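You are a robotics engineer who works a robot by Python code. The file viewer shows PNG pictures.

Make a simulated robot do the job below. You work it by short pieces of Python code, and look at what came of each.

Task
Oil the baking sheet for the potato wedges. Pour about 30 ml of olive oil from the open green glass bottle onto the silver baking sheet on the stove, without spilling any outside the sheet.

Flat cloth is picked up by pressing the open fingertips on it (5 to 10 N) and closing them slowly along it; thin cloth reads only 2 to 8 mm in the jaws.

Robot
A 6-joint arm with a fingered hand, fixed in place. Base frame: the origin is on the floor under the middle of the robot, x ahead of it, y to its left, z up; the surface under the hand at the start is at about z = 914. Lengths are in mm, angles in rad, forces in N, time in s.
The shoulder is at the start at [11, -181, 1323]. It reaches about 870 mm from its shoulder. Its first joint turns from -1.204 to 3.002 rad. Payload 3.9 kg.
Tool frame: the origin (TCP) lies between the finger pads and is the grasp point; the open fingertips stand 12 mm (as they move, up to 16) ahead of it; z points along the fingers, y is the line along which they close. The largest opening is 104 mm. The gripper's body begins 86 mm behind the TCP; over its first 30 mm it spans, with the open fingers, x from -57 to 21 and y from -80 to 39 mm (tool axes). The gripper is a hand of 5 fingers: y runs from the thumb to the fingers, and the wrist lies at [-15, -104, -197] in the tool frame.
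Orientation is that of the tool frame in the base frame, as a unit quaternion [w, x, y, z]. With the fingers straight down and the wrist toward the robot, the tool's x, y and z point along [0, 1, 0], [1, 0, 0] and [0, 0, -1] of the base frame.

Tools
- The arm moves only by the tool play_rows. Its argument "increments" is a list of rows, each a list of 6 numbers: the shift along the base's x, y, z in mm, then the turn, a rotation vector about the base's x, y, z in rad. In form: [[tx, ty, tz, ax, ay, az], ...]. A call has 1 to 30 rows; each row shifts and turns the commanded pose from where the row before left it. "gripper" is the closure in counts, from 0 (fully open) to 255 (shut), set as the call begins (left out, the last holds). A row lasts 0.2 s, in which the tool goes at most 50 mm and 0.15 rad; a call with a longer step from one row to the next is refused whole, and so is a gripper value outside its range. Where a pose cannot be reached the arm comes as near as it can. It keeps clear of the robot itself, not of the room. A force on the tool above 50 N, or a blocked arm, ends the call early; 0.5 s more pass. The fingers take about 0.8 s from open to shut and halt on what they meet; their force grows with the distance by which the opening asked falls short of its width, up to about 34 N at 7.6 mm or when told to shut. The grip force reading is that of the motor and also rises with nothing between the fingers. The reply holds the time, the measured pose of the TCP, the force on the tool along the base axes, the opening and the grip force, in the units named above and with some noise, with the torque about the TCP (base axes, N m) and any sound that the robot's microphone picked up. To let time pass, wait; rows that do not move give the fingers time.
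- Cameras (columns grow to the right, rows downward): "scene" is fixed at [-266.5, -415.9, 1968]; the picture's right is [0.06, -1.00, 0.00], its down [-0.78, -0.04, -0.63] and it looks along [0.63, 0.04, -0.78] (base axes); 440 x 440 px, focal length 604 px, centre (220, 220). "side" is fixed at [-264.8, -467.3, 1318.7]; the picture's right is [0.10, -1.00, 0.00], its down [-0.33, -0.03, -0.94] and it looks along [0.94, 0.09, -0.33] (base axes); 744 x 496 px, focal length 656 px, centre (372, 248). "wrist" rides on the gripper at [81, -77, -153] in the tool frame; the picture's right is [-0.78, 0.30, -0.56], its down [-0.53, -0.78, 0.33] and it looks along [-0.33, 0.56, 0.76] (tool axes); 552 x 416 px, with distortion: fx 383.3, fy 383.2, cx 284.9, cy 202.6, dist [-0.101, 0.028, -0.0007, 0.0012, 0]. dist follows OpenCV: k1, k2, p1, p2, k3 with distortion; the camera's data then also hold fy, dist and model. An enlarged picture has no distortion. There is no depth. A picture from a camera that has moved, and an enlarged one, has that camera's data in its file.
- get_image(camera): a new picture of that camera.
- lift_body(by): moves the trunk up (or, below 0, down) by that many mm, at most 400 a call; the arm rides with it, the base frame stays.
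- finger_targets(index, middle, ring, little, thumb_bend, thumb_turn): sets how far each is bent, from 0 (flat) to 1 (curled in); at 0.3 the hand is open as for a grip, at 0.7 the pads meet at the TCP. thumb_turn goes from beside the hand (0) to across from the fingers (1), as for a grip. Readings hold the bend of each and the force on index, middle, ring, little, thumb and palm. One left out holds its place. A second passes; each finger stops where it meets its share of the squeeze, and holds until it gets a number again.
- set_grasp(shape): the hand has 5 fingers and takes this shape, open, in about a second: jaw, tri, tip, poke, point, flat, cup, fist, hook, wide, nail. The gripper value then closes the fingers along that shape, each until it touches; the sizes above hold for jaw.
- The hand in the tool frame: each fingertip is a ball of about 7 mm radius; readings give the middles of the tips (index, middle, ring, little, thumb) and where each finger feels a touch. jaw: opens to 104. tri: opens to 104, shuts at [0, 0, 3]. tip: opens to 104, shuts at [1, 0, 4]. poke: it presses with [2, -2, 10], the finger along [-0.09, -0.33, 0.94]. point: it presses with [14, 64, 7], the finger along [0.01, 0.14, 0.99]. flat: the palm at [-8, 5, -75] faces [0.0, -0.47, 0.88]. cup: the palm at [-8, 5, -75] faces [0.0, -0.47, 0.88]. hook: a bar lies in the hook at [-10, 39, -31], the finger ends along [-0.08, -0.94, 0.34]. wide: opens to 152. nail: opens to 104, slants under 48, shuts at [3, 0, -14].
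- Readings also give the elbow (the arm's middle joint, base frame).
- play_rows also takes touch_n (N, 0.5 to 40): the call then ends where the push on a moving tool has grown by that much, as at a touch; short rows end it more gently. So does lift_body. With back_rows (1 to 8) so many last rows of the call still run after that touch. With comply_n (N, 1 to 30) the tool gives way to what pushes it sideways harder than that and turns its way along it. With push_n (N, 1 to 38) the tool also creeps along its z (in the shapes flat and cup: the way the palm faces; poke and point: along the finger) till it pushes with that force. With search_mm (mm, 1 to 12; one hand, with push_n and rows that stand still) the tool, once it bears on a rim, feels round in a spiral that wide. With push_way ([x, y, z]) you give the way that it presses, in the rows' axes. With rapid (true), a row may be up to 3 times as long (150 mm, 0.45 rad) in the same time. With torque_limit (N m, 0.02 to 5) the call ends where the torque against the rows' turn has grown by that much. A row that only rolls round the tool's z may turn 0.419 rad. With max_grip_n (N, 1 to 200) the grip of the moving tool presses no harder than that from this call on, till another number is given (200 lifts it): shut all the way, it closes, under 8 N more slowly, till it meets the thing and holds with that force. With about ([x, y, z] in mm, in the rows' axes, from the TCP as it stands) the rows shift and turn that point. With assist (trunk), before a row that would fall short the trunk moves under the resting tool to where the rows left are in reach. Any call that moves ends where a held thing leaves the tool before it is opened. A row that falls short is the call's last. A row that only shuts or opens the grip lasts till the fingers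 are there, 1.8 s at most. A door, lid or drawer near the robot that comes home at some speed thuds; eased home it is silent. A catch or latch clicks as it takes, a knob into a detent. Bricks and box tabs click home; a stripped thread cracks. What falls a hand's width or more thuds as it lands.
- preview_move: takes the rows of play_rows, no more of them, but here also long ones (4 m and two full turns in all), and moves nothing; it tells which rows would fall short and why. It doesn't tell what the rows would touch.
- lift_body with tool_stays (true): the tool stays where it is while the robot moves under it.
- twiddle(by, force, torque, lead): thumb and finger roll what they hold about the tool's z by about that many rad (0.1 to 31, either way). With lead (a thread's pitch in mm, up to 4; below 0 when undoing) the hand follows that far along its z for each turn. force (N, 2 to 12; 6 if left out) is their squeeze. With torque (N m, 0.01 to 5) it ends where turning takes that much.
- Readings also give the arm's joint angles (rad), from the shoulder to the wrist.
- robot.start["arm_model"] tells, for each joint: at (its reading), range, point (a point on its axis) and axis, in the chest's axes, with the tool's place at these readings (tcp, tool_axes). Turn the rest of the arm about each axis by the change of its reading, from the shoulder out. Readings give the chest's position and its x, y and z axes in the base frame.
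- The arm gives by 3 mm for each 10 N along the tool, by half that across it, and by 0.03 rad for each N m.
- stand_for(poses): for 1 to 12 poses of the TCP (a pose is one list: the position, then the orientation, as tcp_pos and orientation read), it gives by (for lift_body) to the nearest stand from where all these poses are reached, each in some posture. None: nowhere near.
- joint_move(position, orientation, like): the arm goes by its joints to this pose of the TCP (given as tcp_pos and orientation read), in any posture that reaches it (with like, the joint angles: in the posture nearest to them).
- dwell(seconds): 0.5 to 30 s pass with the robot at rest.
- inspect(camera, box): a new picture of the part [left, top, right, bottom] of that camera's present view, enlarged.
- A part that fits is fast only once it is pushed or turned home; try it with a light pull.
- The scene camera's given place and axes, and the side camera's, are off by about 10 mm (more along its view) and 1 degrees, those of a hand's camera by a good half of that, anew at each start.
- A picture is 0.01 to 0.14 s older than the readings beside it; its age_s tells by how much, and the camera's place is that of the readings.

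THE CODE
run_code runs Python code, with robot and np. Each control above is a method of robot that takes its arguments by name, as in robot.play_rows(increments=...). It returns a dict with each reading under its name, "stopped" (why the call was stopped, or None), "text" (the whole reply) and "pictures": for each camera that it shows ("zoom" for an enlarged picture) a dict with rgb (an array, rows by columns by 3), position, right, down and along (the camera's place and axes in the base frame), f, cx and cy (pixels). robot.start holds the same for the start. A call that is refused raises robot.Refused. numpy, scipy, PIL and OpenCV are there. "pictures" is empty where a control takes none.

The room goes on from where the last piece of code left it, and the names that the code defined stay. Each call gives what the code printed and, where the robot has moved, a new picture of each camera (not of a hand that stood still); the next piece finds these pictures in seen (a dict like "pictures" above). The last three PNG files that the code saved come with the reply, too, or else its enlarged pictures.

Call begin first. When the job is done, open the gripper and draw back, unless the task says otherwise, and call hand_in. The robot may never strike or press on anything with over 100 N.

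Request:
begin()

```text
The code runs in /workdir/runs/start0.
time_s: 0.0
tcp_pos: [602.8, -92.7, 1243.6]
orientation: [-0.002, 0.708, 0.706, 0.0]
ft_force: [1.2, 0.4, 0.5]
ft_torque: [-0.02, 0.0, 0.02]
grip_width: 103.4
grasp_force: 0.1
shape: jaw
bend: [0.3, 0.3, 0.3, 0.3, 0.3, 0.97]
finger forces: [0.1, 0.0, 0.0, 0.0, 0.0, 0.0]
fingertips: [[6.1, 58.1, 3.0], [-11.8, 59.5, 5.0], [-28.2, 58.1, -0.1], [-43.5, 56.6, -19.2], [-0.1, -59.2, 2.2]]
joint angles: [1.096, -0.351, 0.0, 1.442, -0.333, -1.895, 0.047]
elbow: [299.0, -68.5, 1208.7]
trunk travel left (down, up): [-425.0, 32.0]
chest position: [-26.5, -2.1, 1321.8]
chest axes: [[1.0, 0.0, -0.0052], [0.0, 1.0, 0.0012], [0.0052, -0.0012, 1.0]]
at 0 s; pictures: scene, wrist, side
```

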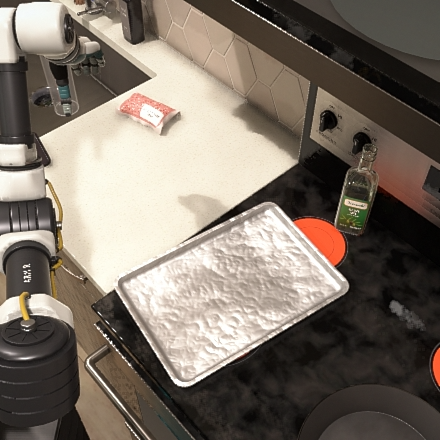

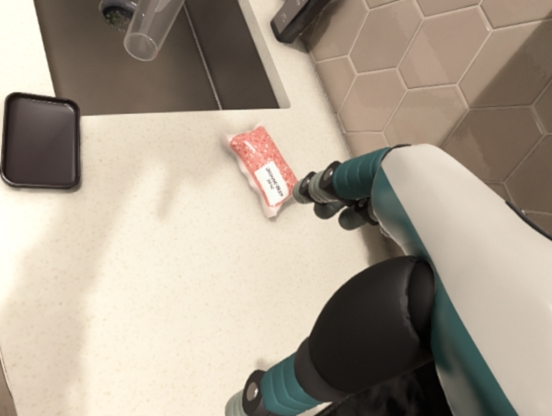

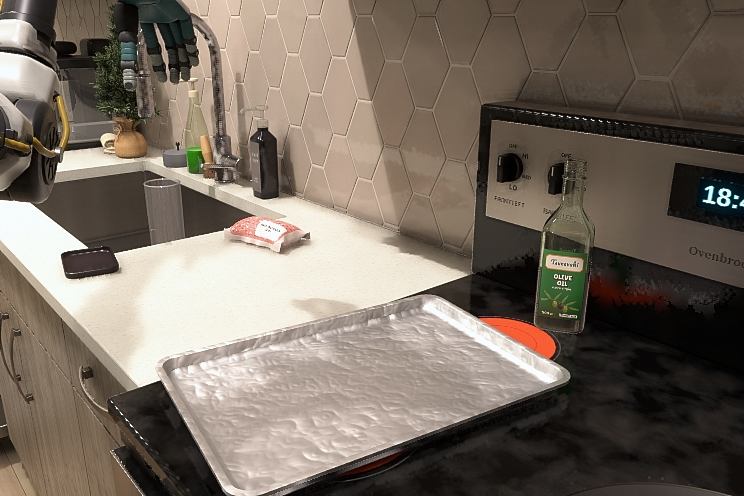

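```python
print(robot.start['arm_model'])
for k,v in robot.start['pictures'].items():
    print(k,{a:b for a,b in v.items() if a!='rgb'})
from PIL import Image
r=robot.inspect(camera='side',box=[490,140,640,350]); z1=r['pictures']['zoom']; print({a:b for a,b in z1.items() if a!='rgb'}, z1['rgb'].shape)
Image.fromarray(z1['rgb']).save('z1.png')
r=robot.inspect(camera='scene',box=[300,130,410,250]); z2=r['pictures']['zoom']; print({a:b for a,b in z2.items() if a!='rgb'}, z2['rgb'].shape)
Image.fromarray(z2['rgb']).save('z2.png')
```

```text
{'at': [1.09642, -0.34994, 0.0, 1.44094, -0.33249, -1.8949, 0.04677], 'range': [[-1.15192, 2.96706], [-0.40143, 2.56563], [0.0, 0.0], [0.03491, 2.51327], [-2.86234, 2.86234], [-2.00713, 2.00713], [-3.00197, 3.00197]], 'point': [[37.7, -110.1, 1.2], [37.7, -179.8, 1.3], [120.7, -145.8, -41.2], [328.1, -66.4, -113.8], [405.4, -51.9, -49.6], [523.0, -104.2, 122.7], [556.4, -104.3, 79.0]], 'axis': [[0.0, -1.0, 0.0012], [-0.4552, -0.001, -0.8904], [0.0, 0.0, 0.0], [0.3053, -0.9396, -0.155], [0.5596, 0.0454, 0.8275], [0.0371, -0.9989, 0.0297], [0.6065, -0.0011, -0.7951]], 'slides': [False, False, False, False, False, False, False], 'tcp': [628.6, -89.5, -73.9], 'tool_axes': [[0.0001, 1.0, -0.0013], [1.0, -0.0001, 0.0059], [0.0059, -0.0013, -1.0]]}
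scene {'position': array([-266.5, -415.9, 1968. ]), 'right': array([ 0.0567, -0.9984,  0.    ]), 'down': array([-0.7767, -0.0441, -0.6283]), 'along': array([ 0.6273,  0.0356, -0.778 ]), 'f': 604.4, 'cx': 220.0, 'cy': 220.0, 'age_s': 0.099}
wrist {'position': array([ 527.6,  -11.7, 1395.1]), 'right': array([ 0.2951, -0.7764,  0.5569]), 'down': array([-0.7779, -0.5336, -0.3319]), 'along': array([ 0.5549, -0.3353, -0.7615]), 'f': 383.3, 'cx': 284.9, 'cy': 202.6, 'fy': 383.2, 'dist': array([-0.101 ,  0.028 , -0.0007,  0.0012,  0.    ]), 'model': 'radial', 'age_s': 0.047}
side {'position': array([-264.8, -467.3, 1318.7]), 'right': array([ 0.0986, -0.9951,  0.    ]), 'down': array([-0.3268, -0.0324, -0.9446]), 'along': array([ 0.9399,  0.0931, -0.3284]), 'f': 655.5, 'cx': 372.0, 'cy': 248.0, 'age_s': 0.043}
{'position': array([-264.8, -467.3, 1318.7]), 'right': array([ 0.0986, -0.9951,  0.    ]), 'down': array([-0.3268, -0.0324, -0.9446]), 'along': array([ 0.9399,  0.0931, -0.3284]), 'f': 1548.3, 'cx': -83.8, 'cy': 255.1, 'age_s': 0.043} (496, 744, 3)
{'position': array([-266.5, -415.9, 1968. ]), 'right': array([ 0.0567, -0.9984,  0.    ]), 'down': array([-0.7767, -0.0441, -0.6283]), 'along': array([ 0.6273,  0.0356, -0.778 ]), 'f': 2216.3, 'cx': -275.0, 'cy': 330.0, 'age_s': 0.099} (440, 440, 3)
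at 0 s; pictures: z1.png, z2.png
```

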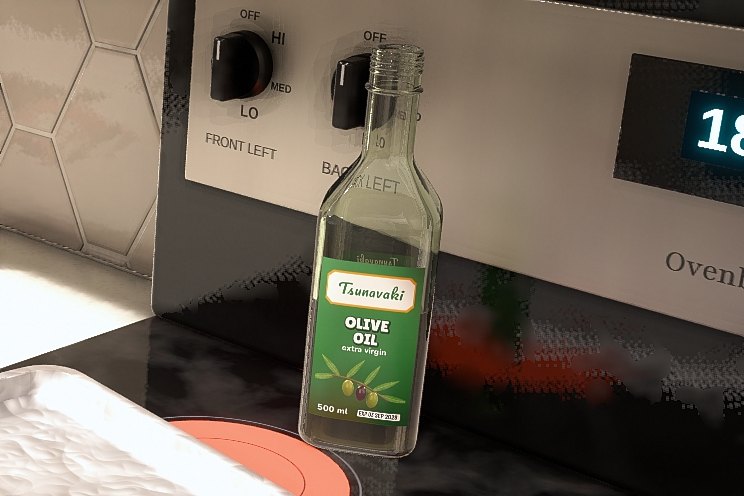

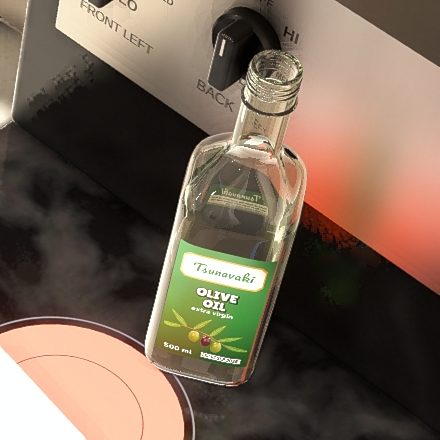

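```python
import cv2
from scipy.spatial.transform import Rotation as Rot
np.set_printoptions(precision=3,suppress=True)
def ray(c,u,v):
    if 'dist' in c and c['dist'] is not None:
        K=np.array([[c['f'],0,c['cx']],[0,c.get('fy',c['f']),c['cy']],[0,0,1]])
        p=cv2.undistortPoints(np.array([[[u,v]]],float),K,np.array(c['dist'],float))[0,0]
    else: p=[(u-c['cx'])/c['f'],(v-c['cy'])/c['f']]
    d=np.array(c['along'])+p[0]*np.array(c['right'])+p[1]*np.array(c['down'])
    return np.array(c['position'],float),d/np.linalg.norm(d)
def onz(c,u,v,z):
    o,d=ray(c,u,v); return o+d*(z-o[2])/d[2]
def tri(*obs):
    A=np.zeros((3,3));b=np.zeros(3);rs=[]
    for c,u,v in obs:
        o,d=ray(c,u,v);M=np.eye(3)-np.outer(d,d);A+=M;b+=M@o;rs.append((o,M))
    p=np.linalg.solve(A,b)
    return p,[round(float(np.linalg.norm(M@(p-o))),1) for o,M in rs]
def proj(c,p):
    q=np.array(p,float)-c['position'];x=q@c['right']/(q@c['along']);y=q@c['down']/(q@c['along'])
    if 'dist' in c and c['dist'] is not None:
        k1,k2,p1,p2,k3=c['dist'];r2=x*x+y*y;s=1+k1*r2+k2*r2*r2
        x,y=x*s+2*p1*x*y+p2*(r2+2*x*x),y*s+p1*(r2+2*y*y)+2*p2*x*y
    return np.array([c['cx']+c['f']*x,c['cy']+c.get('fy',c['f'])*y])
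S0=robot.start['pictures']; sc=S0['scene']; sd=S0['side']
print('mouth',tri((z1,398,50),(z2,277,67)))
print('label TL',tri((z1,323,257),(z2,181,239)))
print('label TR',tri((z1,425,268),(z2,276,262)))
print('label BL',tri((z1,309,414),(z2,157,353)))
print('label BR',tri((z1,407,427),(z2,246,374)))
print('base L',tri((z1,303,442),(z2,150,362)))
print('base R',tri((z1,405,457),(z2,240,387)))
print('knob',tri((z1,340,80),(z2,222,50)))
for n,a,b in [('FL',(158,362),(117,281)),('BL',(428,294),(272,202)),('BR',(570,376),(349,288)),('FR',(235,494),(180,387))]:
    print(n,tri((sd,*a),(sc,*b)))
r=robot.inspect(camera='side',box=[520,200,610,340]); z3=r['pictures']['zoom']
Image.fromarray(z3['rgb']).save('z1.png')
r=robot.inspect(camera='scene',box=[80,180,380,440]); z4=r['pictures']['zoom']
Image.fromarray(z4['rgb']).save('z2.png')
```

```text
mouth (array([ 589.373, -652.211, 1147.795]), [6.0, 6.0])
label TL (array([ 565.399, -618.142, 1035.586]), [6.0, 6.0])
label TR (array([ 551.587, -670.051, 1035.685]), [5.4, 5.4])
label BL (array([ 556.662, -617.439,  943.815]), [6.6, 6.6])
label BR (array([ 544.31 , -668.997,  943.75 ]), [6.0, 6.0])
base L (array([ 568.114, -617.493,  920.615]), [6.6, 6.6])
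base R (array([ 551.778, -670.879,  921.519]), [5.3, 5.3])
knob (array([ 627.458, -630.253, 1122.2  ]), [6.8, 6.8])
FL (array([ 382.566, -163.848,  947.359]), [9.3, 9.3])
BL (array([ 615.14 , -471.809,  944.737]), [10.1, 10.1])
BR (array([ 402.112, -630.75 ,  941.101]), [5.9, 5.9])
FR (array([ 169.092, -315.411,  949.026]), [5.2, 5.2])
at 0 s; pictures: z1.png, z2.png
```

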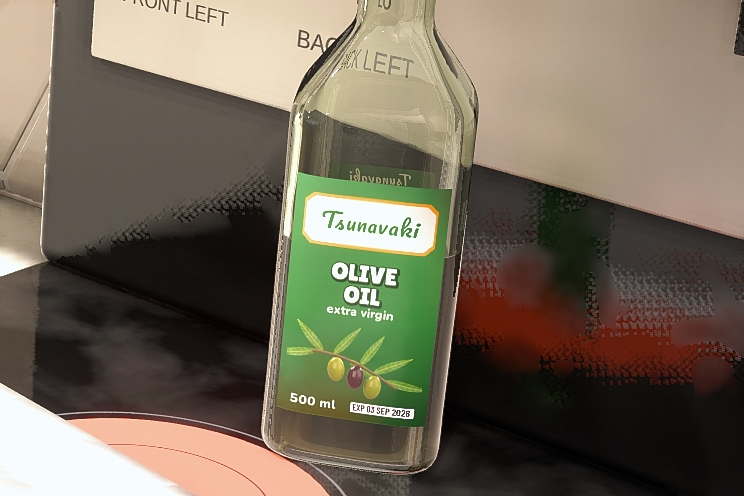

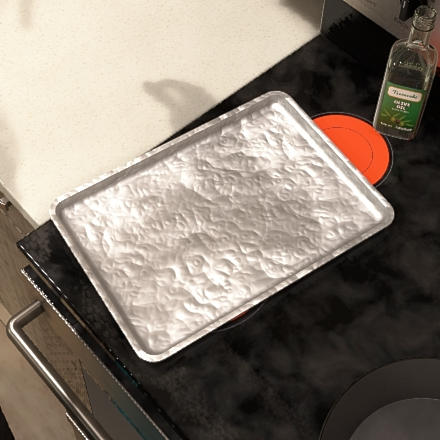

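```python
Z=921
for n,c,u,v in [('stove back-left side',sd,473,273),('stove back-left scene',sc,300,163),('front-left side',sd,109,400),('front-left scene',sc,91,305),('z1 backleft',z1,155,316),('z1 back2',z1,290,385),('z3 bl',z3,48,262),('z3 b2',z3,250,355),('z3 b3',z3,744,496),('z2 bl',z2,12,120),('z2 b2',z2,150,240)]:
    print(n,onz(c,u,v,Z))
r=robot.inspect(camera='scene',box=[220,0,440,220]); z5=r['pictures']['zoom']
Image.fromarray(z5['rgb']).save('z1.png')
r=robot.inspect(camera='side',box=[440,60,744,400]); z6=r['pictures']['zoom']
Image.fromarray(z6['rgb']).save('z2.png')
for i in range(3):
    r=robot.dwell(seconds=5); print(r['ft_force'],r['ft_torque'])
print(r['text']); print(r.keys())
```

```text
stove back-left side [ 763.896 -534.373  921.   ]
stove back-left scene [ 764.925 -550.488  921.   ]
front-left side [ 334.223 -115.075  921.   ]
front-left scene [ 344.962 -122.849  921.   ]
z1 backleft [ 760.312 -534.374  921.   ]
z1 back2 [ 648.632 -613.503  921.   ]
z3 bl [ 759.672 -535.09   921.   ]
z3 b2 [ 659.213 -615.302  921.   ]
z3 b3 [ 545.229 -781.208  921.   ]
z2 bl [ 765.592 -546.339  921.   ]
z2 b2 [ 665.331 -630.262  921.   ]
[-0.4, 0.6, -0.4] [0.01, 0.02, 0.03]
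[0.0, 0.4, 0.2] [-0.01, 0.0, 0.02]
[0.2, -0.4, 0.8] [-0.03, -0.04, 0.02]
time_s: 15.0
tcp_pos: [603.1, -92.9, 1243.9]
orientation: [-0.002, 0.708, 0.706, 0.0]
ft_force: [0.2, -0.4, 0.8]
mean force: [0.06, 0.11, -0.09]
ft_torque: [-0.03, -0.04, 0.02]
grip_width: 103.4
grasp_force: 0.1
shape: jaw
bend: [0.3, 0.3, 0.3, 0.3, 0.3, 0.97]
finger forces: [0.1, 0.0, 0.0, 0.0, 0.0, 0.0]
fingertips: [[6.1, 58.1, 3.0], [-11.8, 59.5, 5.0], [-28.2, 58.1, -0.1], [-43.5, 56.6, -19.2], [-0.1, -59.2, 2.2]]
joint angles: [1.098, -0.347, 0.0, 1.44, -0.33, -1.895, 0.049]
elbow: [299.0, -68.5, 1208.7]
trunk travel left (down, up): [-425.0, 32.0]
chest position: [-26.5, -2.0, 1321.8]
chest axes: [[1.0, 0.0, -0.0052], [0.0, 1.0, 0.0012], [0.0052, -0.0012, 1.0]]
dict_keys(['stopped', 'text', 'time_s', 'tcp_pos', 'orientation', 'ft_force', 'mean force', 'ft_torque', 'grip_width', 'grasp_force', 'shape', 'bend', 'finger forces', 'fingertips', 'joint angles', 'elbow', 'trunk travel left (down, up)', 'chest position', 'chest axes', 'pictures'])
at 15 s; pictures: scene, wrist, side, z1.png, z2.png
```

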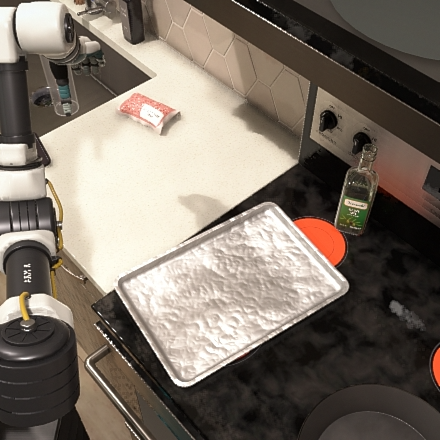

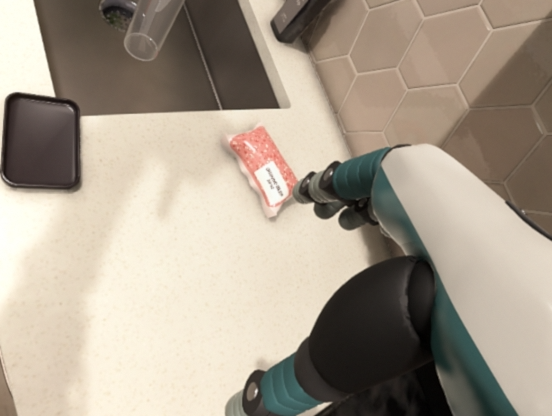

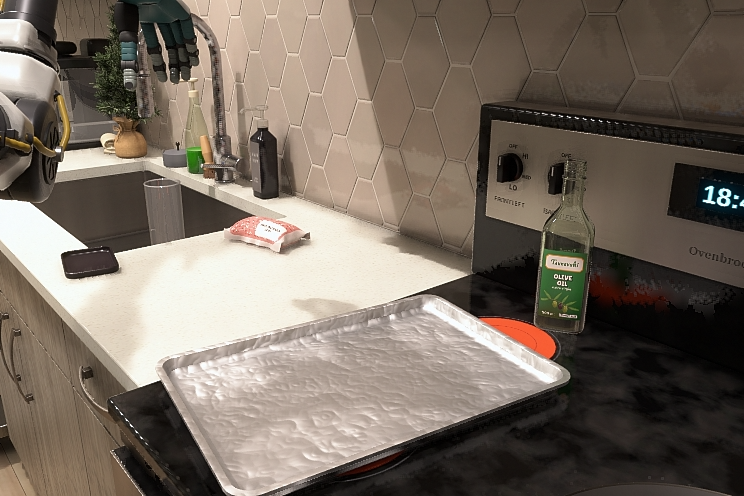

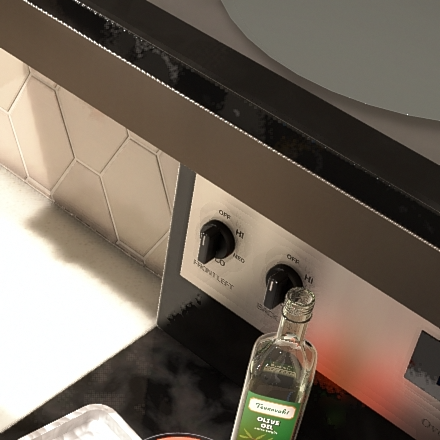

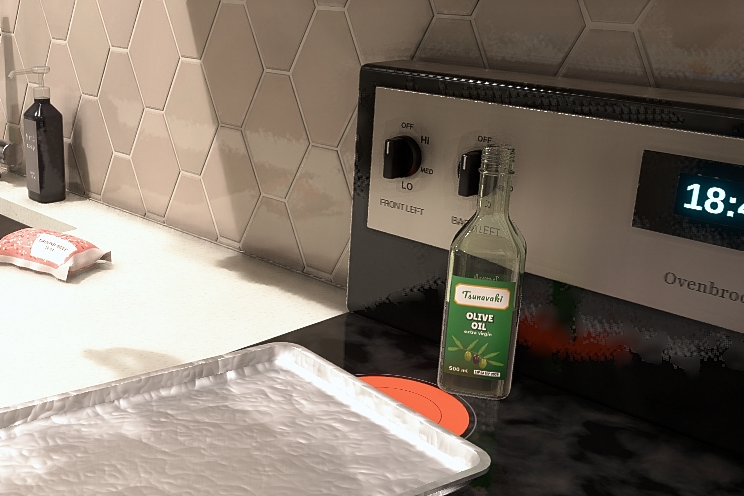

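```python
s2=np.sqrt(.5)
def K(p): return np.array([s2*(p[0]-p[1]),-s2*(p[0]+p[1]),p[2]])
def B(d,l,z): return np.array([s2*(d-l),-s2*(d+l),z])
for z in (1350,1400,1450,1500):
    print(z,K(onz(z5,0,50,z)),K(onz(z5,440,330,z)))
print('pan', K(onz(sc,300,435,970)),K(onz(sc,380,385,970)))
AM=robot.start['arm_model']
ax=np.array(AM['axis']);pt=np.array(AM['point']);q0=np.array(AM['at']);rng=np.array(AM['range'])
T0=np.array(AM['tcp']);R0=np.array(AM['tool_axes']).T
chest_p=np.array(robot.start['chest position']);chest_R=np.array(robot.start['chest axes']).T
def fk(q,cp=None,cR=None,pts=False):
    cp=chest_p if cp is None else cp; cR=chest_R if cR is None else cR
    R=np.eye(3);t=np.zeros(3);P=[]
    for i in range(7):
        P.append(cp+cR@(R@pt[i]+t))
        if i==2: continue
        Ri=Rot.from_rotvec(ax[i]/np.linalg.norm(ax[i])*(q[i]-q0[i])).as_matrix()
        t=t+R@(pt[i]-Ri@pt[i]);R=R@Ri
    p=cp+cR@(R@T0+t);Rt=cR@R@R0
    return (p,Rt,np.array(P)) if pts else (p,Rt)
print(fk(q0,pts=True))
from scipy.optimize import least_squares
idx=[0,1,3,4,5,6]
def ik(p,R,qi,cp=None):
    def f(x):
        q=np.zeros(7);q[idx]=x;pp,RR=fk(q,cp)
        return np.r_[(pp-p)/200,Rot.from_matrix(RR@R.T).as_rotvec()]
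    x0=np.clip(np.array(qi)[idx],rng[idx,0]+1e-3,rng[idx,1]-1e-3)
    s=least_squares(f,x0,bounds=(rng[idx,0],rng[idx,1]))
    q=np.zeros(7);q[idx]=s.x
    return q,np.linalg.norm(s.fun)
def Rside(yaw,pitch=0,roll=0):
    # yaw of the approach (deg), pitch down (deg), roll about tool z (deg)
    R=np.array([[0,0,1],[0,-1,0],[1,0,0]],float).T
    return Rot.from_euler('z',yaw,degrees=True).as_matrix()@Rot.from_euler('y',pitch,degrees=True).as_matrix()@R@Rot.from_euler('z',roll,degrees=True).as_matrix()
def quat(R):
    x,y,z,w=Rot.from_matrix(R).as_quat();return [w,x,y,z]
def Rq(q): return Rot.from_quat([q[1],q[2],q[3],q[0]]).as_matrix()
def allik(p,R,cp=None,n=30):
    out=[];rs=np.random.RandomState(0)
    for i in range(n):
        q,e=ik(p,R,rs.uniform(rng[:,0],rng[:,1]),cp)
        if e<2e-3 and not any(np.abs(q-o).max()<.05 for o in out): out.append(q)
    return out
for dz in (0,-100,-200):
  for yaw in (-15,-30,-45):
    cp=chest_p+[0,0,dz]
    for q in allik(np.array([585,-650,1030]),Rside(yaw),cp,15):
        P=fk(q,cp,pts=True)[2]
        print(dz,yaw,q,'elbow',P[3].round(),'w',P[4].round(),P[5].round(),P[6].round())
```

```text
1350 [ 734.608 -222.132 1350.   ] [ 737.57   243.165 1350.   ]
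1400 [ 683.721 -165.12  1400.   ] [ 686.443  262.531 1400.   ]
1450 [ 632.833 -108.109 1450.   ] [ 635.316  281.897 1450.   ]
1500 [ 581.946  -51.097 1500.   ] [ 584.189  301.263 1500.   ]
pan [437.35  308.996 970.   ] [604.343 341.669 970.   ]
(array([ 601.716,  -91.511, 1244.524]), array([[ 0.   ,  1.   ,  0.001],
       [ 1.   , -0.   , -0.   ],
       [-0.   ,  0.001, -1.   ]]), array([[  11.206, -112.201, 1322.672],
       [  11.207, -181.902, 1322.688],
       [  93.986, -147.851, 1279.797],
       [ 301.008,  -68.363, 1206.214],
       [ 378.642,  -53.94 , 1270.03 ],
       [ 497.138, -106.447, 1441.655],
       [ 530.311, -106.495, 1397.782]]))
0 -15 [ 0.448  0.617  0.     0.648 -1.647 -0.513 -2.412] elbow [ 154. -373. 1092.] w [ 219. -428. 1036.] [ 421. -498. 1015.] [ 455. -541. 1015.]
0 -15 [ 0.395  0.691  0.     1.091  2.213  0.609 -0.016] elbow [ 136. -393. 1098.] w [ 224. -438. 1075.] [ 422. -498. 1015.] [ 455. -541. 1015.]
0 -30 [ 0.602  0.497  0.     0.499 -1.544 -0.781 -2.591] elbow [ 200. -340. 1099.] w [ 266. -387. 1038.] [ 466. -461. 1015.] [ 488. -512. 1015.]
0 -30 [ 0.536  0.564  0.     0.986  2.067  0.87  -0.028] elbow [ 179. -359. 1097.] w [ 268. -401. 1072.] [ 466. -461. 1015.] [ 488. -512. 1015.]
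0 -45 [0.844 0.432 0.    0.545 1.783 1.067 0.151] elbow [ 255. -320. 1144.] w [ 338. -362. 1103.] [ 519. -437. 1015.] [ 527. -491. 1015.]
0 -45 [1.025 0.409 0.    0.208 1.609 1.039 0.346] elbow [ 286. -313. 1190.] w [ 360. -354. 1133.] [ 519. -437. 1015.] [ 527. -491. 1015.]
-100 -15 [ 0.365  0.865  0.     1.337  2.61   0.75  -0.303] elbow [ 115. -434. 1032.] w [ 209. -473. 1032.] [ 422. -498. 1015.] [ 455. -541. 1015.]
-100 -30 [ 0.503  0.701  0.     1.285  2.379  1.005 -0.326] elbow [ 159. -395. 1015.] w [ 253. -431. 1018.] [ 466. -461. 1015.] [ 488. -512. 1015.]
-100 -45 [ 0.695  0.542  0.     1.084  2.099  1.193 -0.278] elbow [ 215. -352. 1023.] w [ 310. -389. 1022.] [ 519. -437. 1015.] [ 527. -491. 1015.]
-100 -45 [ 0.75   0.446  0.     0.627 -1.32  -1.076 -2.985] elbow [ 236. -325. 1024.] w [ 319. -366.  982.] [ 519. -437. 1015.] [ 527. -491. 1015.]
-200 -15 [ 0.462  0.733  0.     1.252 -0.659 -0.718  2.814] elbow [ 147. -403.  915.] w [ 240. -443.  913.] [ 421. -498. 1015.] [ 455. -541. 1015.]
-200 -15 [-0.967  2.431  0.     1.317 -2.814  0.973  0.99 ] elbow [ 235. -398. 1240.] w [ 317. -433. 1191.] [ 422. -498. 1015.] [ 455. -541. 1015.]
-200 -30 [ 0.614  0.59   0.     1.121 -0.918 -0.937  2.865] elbow [ 193. -366.  914.] w [ 287. -405.  910.] [ 466. -461. 1015.] [ 488. -512. 1015.]
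-200 -30 [ 0.587  0.805  0.     1.425  2.574  1.115 -0.54 ] elbow [ 163. -420.  948.] w [ 256. -452.  973.] [ 466. -461. 1015.] [ 488. -512. 1015.]
-200 -45 [ 0.8    0.479  0.     0.866 -1.171 -1.13   2.983] elbow [ 242. -334.  939.] w [ 335. -374.  925.] [ 519. -437. 1015.] [ 527. -491. 1015.]
-200 -45 [ 0.759  0.615  0.     1.27   2.235  1.278 -0.524] elbow [ 218. -373.  946.] w [ 311. -406.  970.] [ 519. -437. 1015.] [ 527. -491. 1015.]
at 15 s; pictures: none, as the robot has not moved
```

```python
import time
t=time.time()
for s in (2,2,2,2,10,10,10,30,30,30):
    r=robot.dwell(seconds=s); print(s,r['mean force'],round(time.time()-t,1))
```

```text
2 [-0.08, 0.02, 0.25] 2.3
2 [0.08, 0.07, 0.03] 4.9
2 [0.06, 0.07, 0.04] 8.2
2 [-0.02, -0.1, -0.09] 11.1
10 [0.08, 0.0, 0.04] 22.5
10 [0.0, 0.07, -0.05] 32.9
10 [-0.05, -0.04, 0.01] 42.2
30 [0.0, 0.02, -0.02] 71.7
30 [0.03, 0.0, -0.02] 100.0
30 [0.04, 0.01, 0.04] 124.5
at 143 s; pictures: scene, wrist, side
```

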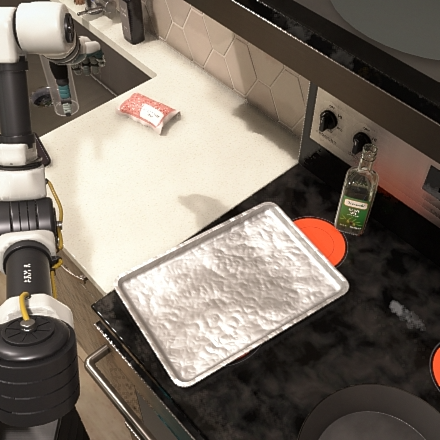

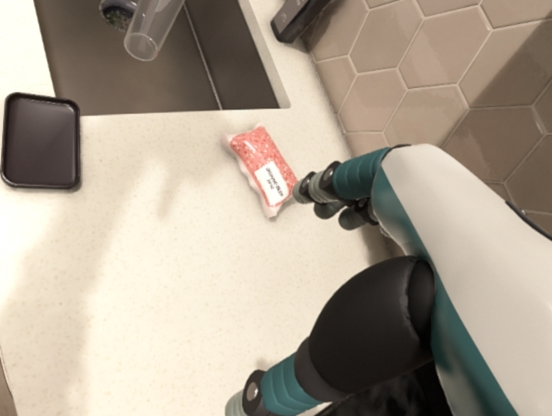

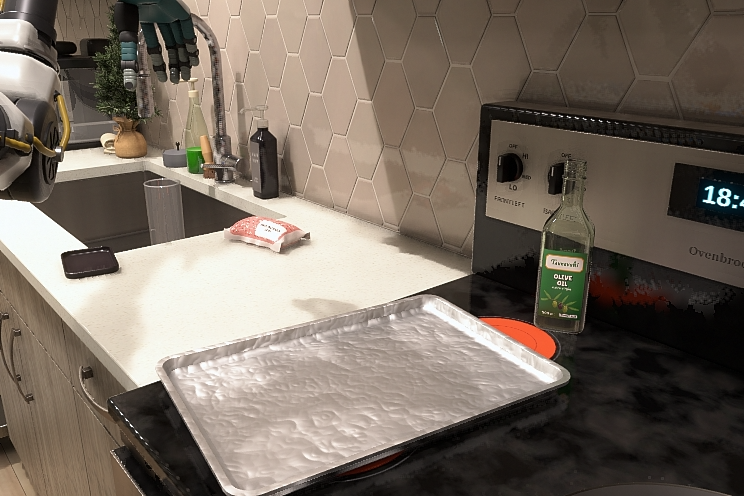

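```python
from scipy.spatial.transform import Slerp
def track(ways,qs,cp=None,n=10,show=True):
    q=np.array(qs);p,R=fk(q,cp);worst=0
    for (pw,Rw,name) in ways:
        sl=Slerp([0,1],Rot.from_matrix([R,Rw]));mx=0;me=0;m6=9
        for t in np.linspace(0,1,n+1)[1:]:
            qn,e=ik(p+(pw-p)*t,sl(t).as_matrix(),q,cp);mx=max(mx,np.abs(qn-q).max());me=max(me,e);q=qn;m6=min(m6,abs(q[5]))
        p,R=np.array(pw,float),Rw
        P=fk(q,cp,pts=True)[2]
        if show: print(f'{name:8s}',q.round(2),'err %.3f step %.2f m6 %.2f'%(me,mx,m6),'elb',P[3].round(),P[4].round(),'w',P[5].round(),P[6].round())
    return q
def tiltR(R,yaw,ang):
    a=np.array([np.cos(np.radians(yaw)),np.sin(np.radians(yaw)),0])
    return Rot.from_rotvec(a*np.radians(ang)).as_matrix()@R
for pitch in (0,15):
  for pyaw in (-15,15):
    G=np.array([585,-650,1035.])
    ways=[(np.array([470,-560,1080.]),Rside(-15,pitch),'pre'),(G,Rside(-15,pitch),'grasp'),(G+[-50,50,10],Rside(-15,pitch),'out'),(np.array([440,-400,1110.]),Rside(pyaw,pitch),'over'),
      (np.array([420,-330,1070.]),tiltR(Rside(pyaw,pitch),pyaw,45),'45'),(np.array([410,-300,1030.]),tiltR(Rside(pyaw,pitch),pyaw,85),'85'),(np.array([410,-300,1030.]),tiltR(Rside(pyaw,pitch),pyaw,100),'100')]
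    for q in allik(ways[0][0],ways[0][1],n=20):
        print('pitch',pitch,'pyaw',pyaw)
        track(ways,q)
```

```text
1037.] w [ 421. -498. 1020.] [ 455. -541. 1020.]
out      [ 0.14  0.62  0.    1.15 -1.21 -0.69 -2.81] err 0.000 step 0.06 m6 0.53 elb [  77. -373. 1059.] [ 160. -412. 1015.] w [ 371. -448. 1030.] [ 405. -491. 1030.]
over     [-0.22  0.32  0.    1.84 -1.4  -0.95 -3.  ] err 0.174 step 0.11 m6 0.75 elb [ -29. -286. 1009.] [  69. -287.  984.] w [ 272. -262. 1051.] [ 307. -303. 1058.]
45       [-0.23 -0.13  0.    2.05 -1.07 -0.89 -3.  ] err 0.178 step 0.05 m6 0.89 elb [ -37. -139.  997.] [  65. -142.  991.] w [ 251. -189. 1087.] [ 288. -226. 1071.]
85       [-0.25 -0.09  0.    2.34 -0.31 -1.18 -3.  ] err 0.176 step 0.14 m6 0.89 elb [ -42. -153.  996.] [  57. -157. 1018.] w [ 225. -229. 1131.] [ 267. -243. 1099.]
100      [-0.29  0.07  0.    2.4  -0.09 -1.18 -2.74] err 0.002 step 0.03 m6 1.18 elb [ -56. -206.  998.] [  43. -202. 1022.] w [ 219. -252. 1135.] [ 263. -258. 1103.]
pitch 0 pyaw 15
pre      [-0.18  1.02  0.    1.89  2.56  1.18  0.02] err 0.000 step 0.00 m6 1.18 elb [   9. -464. 1147.] [ 109. -462. 1130.] w [ 307. -408. 1065.] [ 340. -451. 1065.]
grasp    [ 0.39  0.7   0.    1.11  2.24  0.62 -0.04] err 0.000 step 0.10 m6 0.62 elb [ 134. -395. 1099.] [ 223. -440. 1077.] w [ 422. -498. 1020.] [ 455. -541. 1020.]
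out      [ 0.11  0.79  0.    1.51  2.41  0.87 -0.08] err 0.000 step 0.05 m6 0.64 elb [  65. -417. 1094.] [ 162. -442. 1079.] w [ 372. -448. 1030.] [ 405. -491. 1030.]
over     [-0.56  1.4   0.    2.3   2.5   1.17  0.34] err 0.000 step 0.10 m6 0.89 elb [   7. -508. 1260.] [  88. -466. 1216.] w [ 222. -350. 1095.] [ 273. -371. 1095.]
45       [-0.61  1.56  0.    2.41  2.86  1.01  0.93] err 0.102 step 0.17 m6 1.01 elb [  33. -513. 1302.] [ 104. -461. 1252.] w [ 194. -318. 1118.] [ 244. -326. 1098.]
85       [-0.93  2.27  0.    2.4   2.75  0.93  2.27] err 0.066 step 0.88 m6 0.93 elb [ 200. -435. 1426.] [ 225. -396. 1336.] w [ 213. -328. 1133.] [ 256. -319. 1100.]
100      [-0.7   1.89  0.    2.32  2.86  0.49  2.09] err 0.018 step 0.07 m6 0.49 elb [ 102. -496. 1382.] [ 162. -454. 1312.] w [ 222. -351. 1133.] [ 263. -334. 1101.]
pitch 0 pyaw 15
pre      [-0.16  0.71  0.    1.59 -0.97 -0.93 -2.96] err 0.000 step 0.00 m6 0.93 elb [   1. -399. 1071.] [  94. -417. 1035.] w [ 306. -408. 1065.] [ 340. -451. 1065.]
grasp    [ 0.44  0.62  0.    0.67 -1.61 -0.51 -2.45] err 0.000 step 0.14 m6 0.51 elb [ 152. -374. 1091.] [ 219. -429. 1037.] w [ 421. -498. 1020.] [ 455. -541. 1020.]
out      [ 0.14  0.62  0.    1.15 -1.21 -0.69 -2.81] err 0.000 step 0.06 m6 0.53 elb [  77. -373. 1059.] [ 160. -412. 1015.] w [ 371. -448. 1030.] [ 405. -491. 1030.]
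over     [-0.53  0.93  0.    1.98 -1.06 -0.76 -2.75] err 0.000 step 0.12 m6 0.70 elb [ -64. -447. 1137.] [  26. -438. 1092.] w [ 222. -350. 1095.] [ 273. -371. 1095.]
45       [-0.55  0.73  0.    2.32 -0.28 -0.8  -3.  ] err 0.061 step 0.09 m6 0.73 elb [ -93. -402. 1096.] [   2. -372. 1077.] w [ 201. -315. 1134.] [ 250. -324. 1111.]
85       [-0.56  0.82  0.    2.38  0.25 -0.77 -2.71] err 0.054 step 0.07 m6 0.77 elb [ -83. -425. 1117.] [  10. -389. 1098.] w [ 213. -328. 1133.] [ 256. -319. 1100.]
100      [-0.77  1.28  0.    2.26 -0.02 -0.36 -1.88] err 0.008 step 0.21 m6 0.36 elb [ -35. -499. 1233.] [  40. -461. 1175.] w [ 221. -353. 1134.] [ 262. -336. 1102.]
pitch 15 pyaw -15
pre      [-1.05  2.39  0.    1.81 -2.84  1.31  1.03] err 0.000 step 0.00 m6 1.31 elb [ 236. -408. 1417.] [ 290. -412. 1331.] w [ 309. -409. 1117.] [ 342. -452. 1105.]
grasp    [-1.15  2.42  0.    1.28 -2.71  0.7   0.87] err 0.291 step 0.07 m6 0.70 elb [ 250. -401. 1396.] [ 323. -438. 1335.] w [ 395. -502. 1143.] [ 428. -542. 1124.]
out      [-1.15  2.45  0.    1.5  -2.77  0.98  1.  ] err 0.272 step 0.03 m6 0.73 elb [ 257. -393. 1398.] [ 320. -416. 1323.] w [ 364. -455. 1116.] [ 397. -496. 1100.]
over     [-0.89  2.57  0.    2.27 -2.78  1.51  1.13] err 0.239 step 0.09 m6 1.07 elb [ 246. -362. 1474.] [ 279. -341. 1380.] w [ 246. -307. 1170.] [ 285. -344. 1155.]
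45       [-0.79  2.57  0.    2.4  -2.86  1.09  1.79] err 0.245 step 0.08 m6 1.09 elb [ 231. -362. 1495.] [ 261. -334. 1403.] w [ 228. -295. 1194.] [ 266. -313. 1159.]
85       [-0.35  1.16  0.    2.34 -2.81  0.97  0.87] err 0.249 step 1.45 m6 0.78 elb [  -6. -486. 1189.] [  86. -444. 1175.] w [ 215. -276. 1137.] [ 258. -279. 1103.]
100      [-0.44  1.33  0.    2.31 -2.86  0.7   1.26] err 0.011 step 0.05 m6 0.70 elb [   4. -503. 1238.] [  92. -462. 1208.] w [ 210. -301. 1128.] [ 255. -296. 1097.]
pitch 15 pyaw -15
pre      [-0.16  0.78  0.    1.76 -0.58 -1.06  2.89] err 0.000 step 0.00 m6 1.06 elb [   3. -414. 1085.] [ 102. -422. 1061.] w [ 309. -409. 1117.] [ 342. -452. 1105.]
grasp    [ 0.41  0.6   0.    0.9  -0.88 -0.56  2.94] err 0.000 step 0.12 m6 0.56 elb [ 148. -368. 1084.] [ 228. -415. 1043.] w [ 424. -499. 1072.] [ 457. -542. 1060.]
out      [ 0.14  0.63  0.    1.34 -0.71 -0.8   2.85] err 0.000 step 0.05 m6 0.58 elb [  77. -376. 1061.] [ 169. -406. 1032.] w [ 374. -449. 1082.] [ 407. -492. 1070.]
over     [-0.08  0.19  0.    2.1  -0.92 -1.19  2.41] err 0.000 step 0.11 m6 0.87 elb [  13. -244.  996.] [ 113. -239. 1010.] w [ 279. -249. 1146.] [ 312. -292. 1135.]
45       [-0.12 -0.02  0.    2.33 -0.51 -1.36  2.64] err 0.000 step 0.05 m6 1.21 elb [   1. -175.  991.] [  97. -176. 1024.] w [ 245. -233. 1170.] [ 282. -259. 1138.]
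85       [-0.26 -0.06  0.    2.41 -0.17 -1.26  3.  ] err 0.167 step 0.07 m6 1.26 elb [ -45. -163.  996.] [  52. -166. 1024.] w [ 218. -236. 1142.] [ 260. -243. 1108.]
100      [-0.3  -0.2   0.    2.45 -0.14 -1.17  3.  ] err 0.337 step 0.01 m6 1.17 elb [ -58. -116. 1004.] [  39. -127. 1031.] w [ 203. -220. 1135.] [ 248. -224. 1103.]
pitch 15 pyaw 15
pre      [-1.05  2.39  0.    1.81 -2.84  1.31  1.03] err 0.000 step 0.00 m6 1.31 elb [ 236. -408. 1417.] [ 290. -412. 1331.] w [ 309. -409. 1117.] [ 342. -452. 1105.]
grasp    [-1.15  2.42  0.    1.28 -2.71  0.7   0.87] err 0.291 step 0.07 m6 0.70 elb [ 250. -401. 1396.] [ 323. -438. 1335.] w [ 395. -502. 1143.] [ 428. -542. 1124.]
out      [-1.15  2.45  0.    1.5  -2.77  0.98  1.  ] err 0.272 step 0.03 m6 0.73 elb [ 257. -393. 1398.] [ 320. -416. 1323.] w [ 364. -455. 1116.] [ 397. -496. 1100.]
over     [-0.81  2.57  0.    2.31 -2.86  1.39  0.97] err 0.249 step 0.09 m6 1.07 elb [ 233. -362. 1492.] [ 270. -338. 1400.] w [ 250. -305. 1189.] [ 293. -335. 1170.]
45       [-0.44  1.72  0.    2.32 -2.86  0.84  0.58] err 0.237 step 0.94 m6 0.84 elb [  59. -509. 1353.] [ 139. -466. 1308.] w [ 229. -323. 1175.] [ 273. -328. 1142.]
85       [-0.6   1.74  0.    2.13 -2.86  0.21  1.1 ] err 0.065 step 0.07 m6 0.21 elb [  67. -508. 1352.] [ 146. -482. 1293.] w [ 237. -370. 1134.] [ 276. -351. 1099.]
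100      [-0.68  1.76  0.    1.96 -2.55 -0.16  0.96] err 0.059 step 0.16 m6 0.01 elb [  73. -507. 1351.] [ 150. -498. 1286.] w [ 243. -400. 1119.] [ 280. -372. 1089.]
pitch 15 pyaw 15
pre      [-0.16  0.78  0.    1.76 -0.58 -1.06  2.89] err 0.000 step 0.00 m6 1.06 elb [   3. -414. 1085.] [ 102. -422. 1061.] w [ 309. -409. 1117.] [ 342. -452. 1105.]
grasp    [ 0.41  0.6   0.    0.9  -0.88 -0.56  2.94] err 0.000 step 0.12 m6 0.56 elb [ 148. -368. 1084.] [ 228. -415. 1043.] w [ 424. -499. 1072.] [ 457. -542. 1060.]
out      [ 0.14  0.63  0.    1.34 -0.71 -0.8   2.85] err 0.000 step 0.05 m6 0.58 elb [  77. -376. 1061.] [ 169. -406. 1032.] w [ 374. -449. 1082.] [ 407. -492. 1070.]
over     [-0.52  0.99  0.    2.17 -0.6  -0.9   3.  ] err 0.034 step 0.12 m6 0.82 elb [ -54. -459. 1151.] [  38. -434. 1116.] w [ 230. -341. 1146.] [ 279. -363. 1134.]
45       [-0.46  0.83  0.    2.39  0.04 -0.99  3.  ] err 0.052 step 0.07 m6 0.91 elb [ -62. -427. 1110.] [  32. -389. 1101.] w [ 224. -321. 1167.] [ 269. -326. 1136.]
85       [-0.52  1.1   0.    2.2   0.93 -0.44  3.  ] err 0.215 step 0.29 m6 0.44 elb [ -38. -476. 1176.] [  52. -447. 1141.] w [ 257. -393. 1104.] [ 295. -368. 1073.]
100      [-0.7   1.49  0.    2.18  1.43 -0.01  3.  ] err 0.201 step 0.06 m6 0.01 elb [  17. -512. 1283.] [  92. -481. 1223.] w [ 257. -415. 1101.] [ 292. -384. 1073.]
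at 143 s; pictures: none, as the robot has not moved
```

```python
def Jac(q,cp=None):
    cp=chest_p if cp is None else cp
    R=np.eye(3);t=np.zeros(3);A=[];P=[]
    for i in range(7):
        P.append(cp+chest_R@(R@pt[i]+t))
        if i==2: A.append(np.zeros(3)); continue
        a=ax[i]/np.linalg.norm(ax[i]);A.append(chest_R@R@a)
        Ri=cv2.Rodrigues(a*(q[i]-q0[i]))[0]
        t=t+R@(pt[i]-Ri@pt[i]);R=R@Ri
    p=cp+chest_R@(R@T0+t);Rt=chest_R@R@R0
    A=np.array(A);P=np.array(P)
    J=np.vstack([np.cross(A,p-P).T/200,A.T])[:,idx]
    return p,Rt,J,P
def ikf(p,R,q,cp=None):
    q=np.array(q,float)
    for it in range(25):
        pp,RR,J,P=Jac(q,cp)
        e=np.r_[(p-pp)/200,cv2.Rodrigues(R@RR.T)[0].ravel()]
        if np.linalg.norm(e)<1e-4: break
        dq=np.linalg.solve(J.T@J+1e-4*np.eye(6),J.T@e);m=np.abs(dq).max()
        if m>.3:dq*=.3/m
        q[idx]+=dq
    return q,np.linalg.norm(e),np.linalg.svd(J)[1][-1],P
def margin(q): return np.minimum(q-rng[:,0],rng[:,1]-q)[idx].min()
def tiltD(dirdeg,ang):
    a=np.array([-np.sin(np.radians(dirdeg)),np.cos(np.radians(dirdeg)),0])
    return Rot.from_rotvec(a*np.radians(ang)).as_matrix()
handpts=np.array([[x,y,z] for x in(-58,24) for y in(-55,62) for z in(-90,11)]+[[x,y,-115] for x in(-57,21) for y in(-80,39)])
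def lowest(p,R,P):
    return min((p+handpts@R.T)[:,2].min(),(p+R@[81,-77,-153])[2]-35,P[6][2]-45,P[5][2]-45,P[4][2]-55,P[3][2]-65)
G=np.array([585,-650,1035.]);res=[]
t=time.time()
for post,qg0 in (('B',[0.39,0.7,0,1.11,2.24,0.62,-0.04]),('A',[0.44,0.62,0,0.67,-1.61,-0.51,-2.45])):
 for pitch in (0,12):
  Rg=Rside(-15,pitch);qg,e,sv,P=ikf(G,Rg,qg0)
  if margin(qg)<0.1 or e>1e-3: print('skip',post,pitch,qg);continue
  for yaw in (-75,-60,-45,-30,-15,0,15):
   for rel in (-127,-90,-45,0,53,90):
    for M in ([392,-395],[430,-445]):
      Ru=Rside(yaw,pitch);dr=yaw+rel;u=np.array([np.cos(np.radians(dr)),np.sin(np.radians(dr)),0])
      q=qg.copy();mm=9;ms=9;ok=True
      pp=np.r_[M,0]-112*u
      pu=pp+[0,0,1110]
      path=[(G+(pu-G)*s,Rside(-15+(yaw+15)*s,pitch)) for s in np.linspace(0,1,6)[1:]]
      hz=1035 if rel<=0 else 1100
      path+=[(pp+[0,0,1110+(hz-1110)*min(1,a/80)],tiltD(dr,a)@Ru) for a in range(10,101,10)]
      for p,R in path:
          qn,e,sv,P=ikf(p,R,q)
          if e>1e-3 or np.abs(qn-q).max()>.7 or margin(qn)<0.05: ok=False;break
          q=qn;mm=min(mm,margin(q));ms=min(ms,sv)
      if ok: res.append((post,pitch,yaw,rel,M,round(mm,2),round(ms,2),round(lowest(p,R,P)),q.round(2)))
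print(time.time()-t)
for x in res: print(*x)
```

```text
skip A 12 [ 0.41   0.602  0.     0.862 -1.013 -0.524 -3.169]
4.3734517097473145
B 0 -75 -90 [430, -445] 0.06 0.25 970 [0.48 0.25 0.   1.63 2.55 1.62 1.15]
B 0 -75 53 [430, -445] 0.14 0.38 941 [ 0.23 -0.01  0.    2.06  1.3   1.85 -2.5 ]
B 0 -75 90 [392, -395] 0.09 0.38 955 [-0.48  0.16  0.    2.26  1.11  1.22 -1.78]
B 0 -60 -127 [392, -395] 0.32 0.23 929 [0.7  0.02 0.   0.9  1.58 1.68 1.72]
B 0 -60 -90 [392, -395] 0.2 0.36 945 [0.22 0.16 0.   2.03 2.59 1.6  0.94]
B 0 -60 -90 [430, -445] 0.12 0.34 968 [0.32 0.31 0.   1.85 2.74 1.54 1.01]
B 0 -60 53 [392, -395] 0.07 0.35 932 [-0.06 -0.2   0.    2.41  1.35  1.51 -2.5 ]
B 0 -60 53 [430, -445] 0.17 0.37 932 [ 0.04  0.16  0.    2.29  1.61  1.76 -2.51]
B 0 -60 90 [392, -395] 0.12 0.32 955 [-0.63  0.53  0.    2.28  1.33  1.32 -1.6 ]
B 0 -45 -127 [392, -395] 0.35 0.34 929 [ 0.44 -0.05  0.    1.32  1.55  1.45  1.55]
B 0 -45 -127 [430, -445] 0.46 0.28 929 [0.6  0.05 0.   1.07 1.63 1.41 1.65]
B 0 -45 53 [430, -445] 0.05 0.22 980 [-0.13  0.58  0.    2.43  2.06  1.89 -2.35]
B 0 -45 90 [392, -395] 0.07 0.24 955 [-0.78  0.9   0.    2.22  1.47  1.45 -1.31]
B 0 -45 90 [430, -445] 0.09 0.24 955 [-0.67  1.02  0.    2.07  1.6   1.44 -1.22]
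B 0 -30 -127 [392, -395] 0.3 0.34 929 [ 0.22 -0.1   0.    1.63  1.59  1.18  1.45]
B 0 -30 -127 [430, -445] 0.44 0.33 929 [0.35 0.04 0.   1.46 1.71 1.18 1.49]
B 0 -30 90 [392, -395] 0.12 0.16 955 [-0.89  1.18  0.    2.1   1.5   1.53 -0.98]
B 0 -30 90 [430, -445] 0.2 0.2 955 [-0.73  1.16  0.    1.91  1.54  1.39 -0.86]
B 0 -15 -127 [392, -395] 0.27 0.32 929 [ 0.01 -0.1   0.    1.88  1.72  0.92  1.34]
B 0 -15 -127 [430, -445] 0.41 0.33 929 [0.13 0.07 0.   1.74 1.86 0.95 1.37]
B 0 -15 90 [392, -395] 0.11 0.12 955 [-0.87  1.24  0.    1.91  1.38  1.44 -0.64]
B 0 -15 90 [430, -445] 0.08 0.12 955 [-0.6   1.1   0.    1.68  1.25  1.21 -0.44]
B 0 0 -127 [392, -395] 0.14 0.28 927 [-0.18 -0.01  0.    2.07  1.95  0.7   1.25]
B 0 0 -127 [430, -445] 0.29 0.31 929 [-0.06  0.18  0.    1.94  2.09  0.77  1.3 ]
B 0 15 -127 [392, -395] 0.06 0.27 929 [-0.35  0.2   0.    2.19  2.2   0.56  1.24]
B 0 15 -127 [430, -445] 0.22 0.29 929 [-0.23  0.39  0.    2.07  2.3   0.61  1.34]
B 12 -75 53 [392, -395] 0.07 0.38 947 [ 0.22 -0.19  0.    2.03  1.02  1.89 -2.59]
B 12 -60 -127 [392, -395] 0.23 0.33 930 [0.51 0.01 0.   1.2  1.57 1.52 1.49]
B 12 -60 -127 [430, -445] 0.26 0.2 930 [0.71 0.1  0.   0.86 1.63 1.46 1.63]
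B 12 -60 -90 [392, -395] 0.06 0.39 947 [0.12 0.3  0.   2.1  2.8  1.48 0.9 ]
B 12 -60 53 [430, -445] 0.06 0.31 937 [ 0.15  0.11  0.    2.13  1.45  1.82 -2.61]
B 12 -45 -127 [392, -395] 0.24 0.38 930 [ 0.3  -0.04  0.    1.51  1.59  1.27  1.38]
B 12 -45 -127 [430, -445] 0.25 0.33 930 [0.44 0.08 0.   1.31 1.68 1.25 1.45]
B 12 -30 -127 [392, -395] 0.2 0.34 930 [ 0.11 -0.05  0.    1.76  1.68  1.01  1.29]
B 12 -30 -127 [430, -445] 0.21 0.34 930 [0.23 0.1  0.   1.6  1.81 1.02 1.33]
B 12 -15 -127 [392, -395] 0.16 0.29 925 [-0.08  0.01  0.    1.96  1.87  0.78  1.2 ]
B 12 -15 -127 [430, -445] 0.16 0.31 930 [0.04 0.17 0.   1.82 2.   0.82 1.25]
B 12 0 -127 [392, -395] 0.08 0.27 930 [-0.25  0.15  0.    2.1   2.1   0.61  1.16]
B 12 0 -127 [430, -445] 0.08 0.29 930 [-0.13  0.33  0.    1.97  2.21  0.64  1.23]
at 143 s; pictures: none, as the robot has not moved
```

```python
qs=np.array(r['joint angles'])
for tgt,yaw,pit in (([480,-380,1200],-20,10),([520,-330,1220],-20,10),([560,-200,1230],-10,20),([500,-300,1150],-30,0)):
    q,e,sv,P=ikf(np.array(tgt,float),Rside(yaw,pit),[0.1,0.5,0,1.8,2.2,1.1,0])
    print(tgt,q.round(2),round(e,4),round(margin(q),2))
    a=fk(qs)[0];b=np.array(tgt,float)
    for s in np.linspace(0,1,9):
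        p,R,P=fk(qs+(q-qs)*s,pts=True)
        u=(b-a)/np.linalg.norm(b-a);dv=(p-a)-np.clip((p-a)@u,0,np.linalg.norm(b-a))*u
        print('   ',p.round(),'K',K(p).round(),'dev',round(np.linalg.norm(dv)),'wristK',K(P[5]).round(),'low',round(lowest(p,R,P)))
```

```text
[480, -380, 1200] [ 0.21  0.48  0.    2.36  2.46  1.66 -0.97] 0.0 0.15
    [ 602.  -93. 1245.] K [ 491. -360. 1245.] dev 0 wristK [ 428. -276. 1442.] low 1142
    [ 673.  -84. 1266.] K [ 535. -417. 1266.] dev 74 wristK [ 465. -248. 1394.] low 1105
    [ 696.  -84. 1324.] K [ 552. -433. 1324.] dev 123 wristK [ 488. -220. 1351.] low 1070
    [ 673. -113. 1393.] K [ 555. -396. 1393.] dev 165 wristK [ 499. -194. 1315.] low 1039
    [ 621. -175. 1442.] K [ 562. -315. 1442.] dev 211 wristK [ 498. -169. 1285.] low 1013
    [ 568. -258. 1449.] K [ 584. -219. 1449.] dev 228 wristK [ 485. -147. 1262.] low 993
    [ 533. -336. 1406.] K [ 615. -139. 1406.] dev 197 wristK [ 461. -126. 1244.] low 980
    [ 513. -382. 1317.] K [ 633.  -93. 1317.] dev 118 wristK [ 427. -105. 1230.] low 975
    [ 480. -380. 1200.] K [ 608.  -71. 1200.] dev 0 wristK [ 386.  -82. 1220.] low 977
[520, -330, 1220] [ 0.34  0.1   0.    2.28  2.21  1.48 -1.2 ] 0.0 0.24
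    [ 602.  -93. 1245.] K [ 491. -360. 1245.] dev 0 wristK [ 428. -276. 1442.] low 1142
    [ 668.  -64. 1270.] K [ 517. -428. 1270.] dev 76 wristK [ 451. -259. 1402.] low 1111
    [ 692.  -45. 1331.] K [ 521. -458. 1331.] dev 133 wristK [ 465. -244. 1365.] low 1082
    [ 676.  -61. 1403.] K [ 521. -435. 1403.] dev 177 wristK [ 470. -229. 1332.] low 1055
    [ 634. -117. 1456.] K [ 531. -366. 1456.] dev 214 wristK [ 467. -215. 1304.] low 1029
    [ 590. -200. 1465.] K [ 558. -275. 1465.] dev 230 wristK [ 456. -200. 1281.] low 1006
    [ 558. -282. 1421.] K [ 594. -195. 1421.] dev 195 wristK [ 437. -184. 1263.] low 986
    [ 541. -332. 1332.] K [ 617. -148. 1332.] dev 113 wristK [ 411. -167. 1249.] low 970
    [ 520. -330. 1220.] K [ 601. -134. 1220.] dev 0 wristK [ 379. -146. 1240.] low 957
[560, -200, 1230] [ 0.44 -0.43  0.    2.18  2.    1.29 -1.54] 0.0 -0.03
    [ 602.  -93. 1245.] K [ 491. -360. 1245.] dev 0 wristK [ 428. -276. 1442.] low 1142
    [ 660.  -32. 1274.] K [ 489. -444. 1274.] dev 88 wristK [ 431. -275. 1409.] low 1119
    [ 679.   16. 1339.] K [ 469. -492. 1339.] dev 163 wristK [ 429. -275. 1378.] low 1097
    [ 666.   22. 1416.] K [ 455. -486. 1416.] dev 215 wristK [ 421. -275. 1350.] low 1076
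    [ 635.  -24. 1474.] K [ 466. -432. 1474.] dev 241 wristK [ 408. -274. 1327.] low 1057
    [ 605. -103. 1483.] K [ 501. -355. 1483.] dev 238 wristK [ 390. -270. 1308.] low 1040
    [ 587. -181. 1434.] K [ 543. -287. 1434.] dev 200 wristK [ 369. -262. 1295.] low 1024
    [ 577. -220. 1339.] K [ 564. -253. 1339.] dev 112 wristK [ 346. -249. 1287.] low 1010
    [ 560. -200. 1230.] K [ 537. -255. 1230.] dev 0 wristK [ 322. -231. 1283.] low 997
[500, -300, 1150] [ 0.16 -0.27  0.    2.11  1.61  1.13 -0.76] 0.0 0.13
    [ 602.  -93. 1245.] K [ 491. -360. 1245.] dev 0 wristK [ 428. -276. 1442.] low 1142
    [ 658.  -50. 1245.] K [ 500. -430. 1245.] dev 70 wristK [ 438. -272. 1391.] low 1108
    [ 685.  -16. 1271.] K [ 495. -473. 1271.] dev 116 wristK [ 442. -267. 1341.] low 1076
    [ 685.  -10. 1312.] K [ 491. -477. 1312.] dev 135 wristK [ 439. -260. 1294.] low 1046
    [ 665.  -42. 1348.] K [ 500. -440. 1348.] dev 131 wristK [ 431. -251. 1251.] low 1020
    [ 634. -108. 1358.] K [ 524. -372. 1358.] dev 118 wristK [ 416. -240. 1213.] low 996
    [ 595. -189. 1327.] K [ 555. -288. 1327.] dev 116 wristK [ 397. -226. 1181.] low 976
    [ 552. -261. 1254.] K [ 575. -206. 1254.] dev 79 wristK [ 374. -210. 1155.] low 960
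    [ 500. -300. 1150.] K [ 566. -141. 1150.] dev 0 wristK [ 348. -191. 1135.] low 948
at 143 s; pictures: none, as the robot has not moved
```

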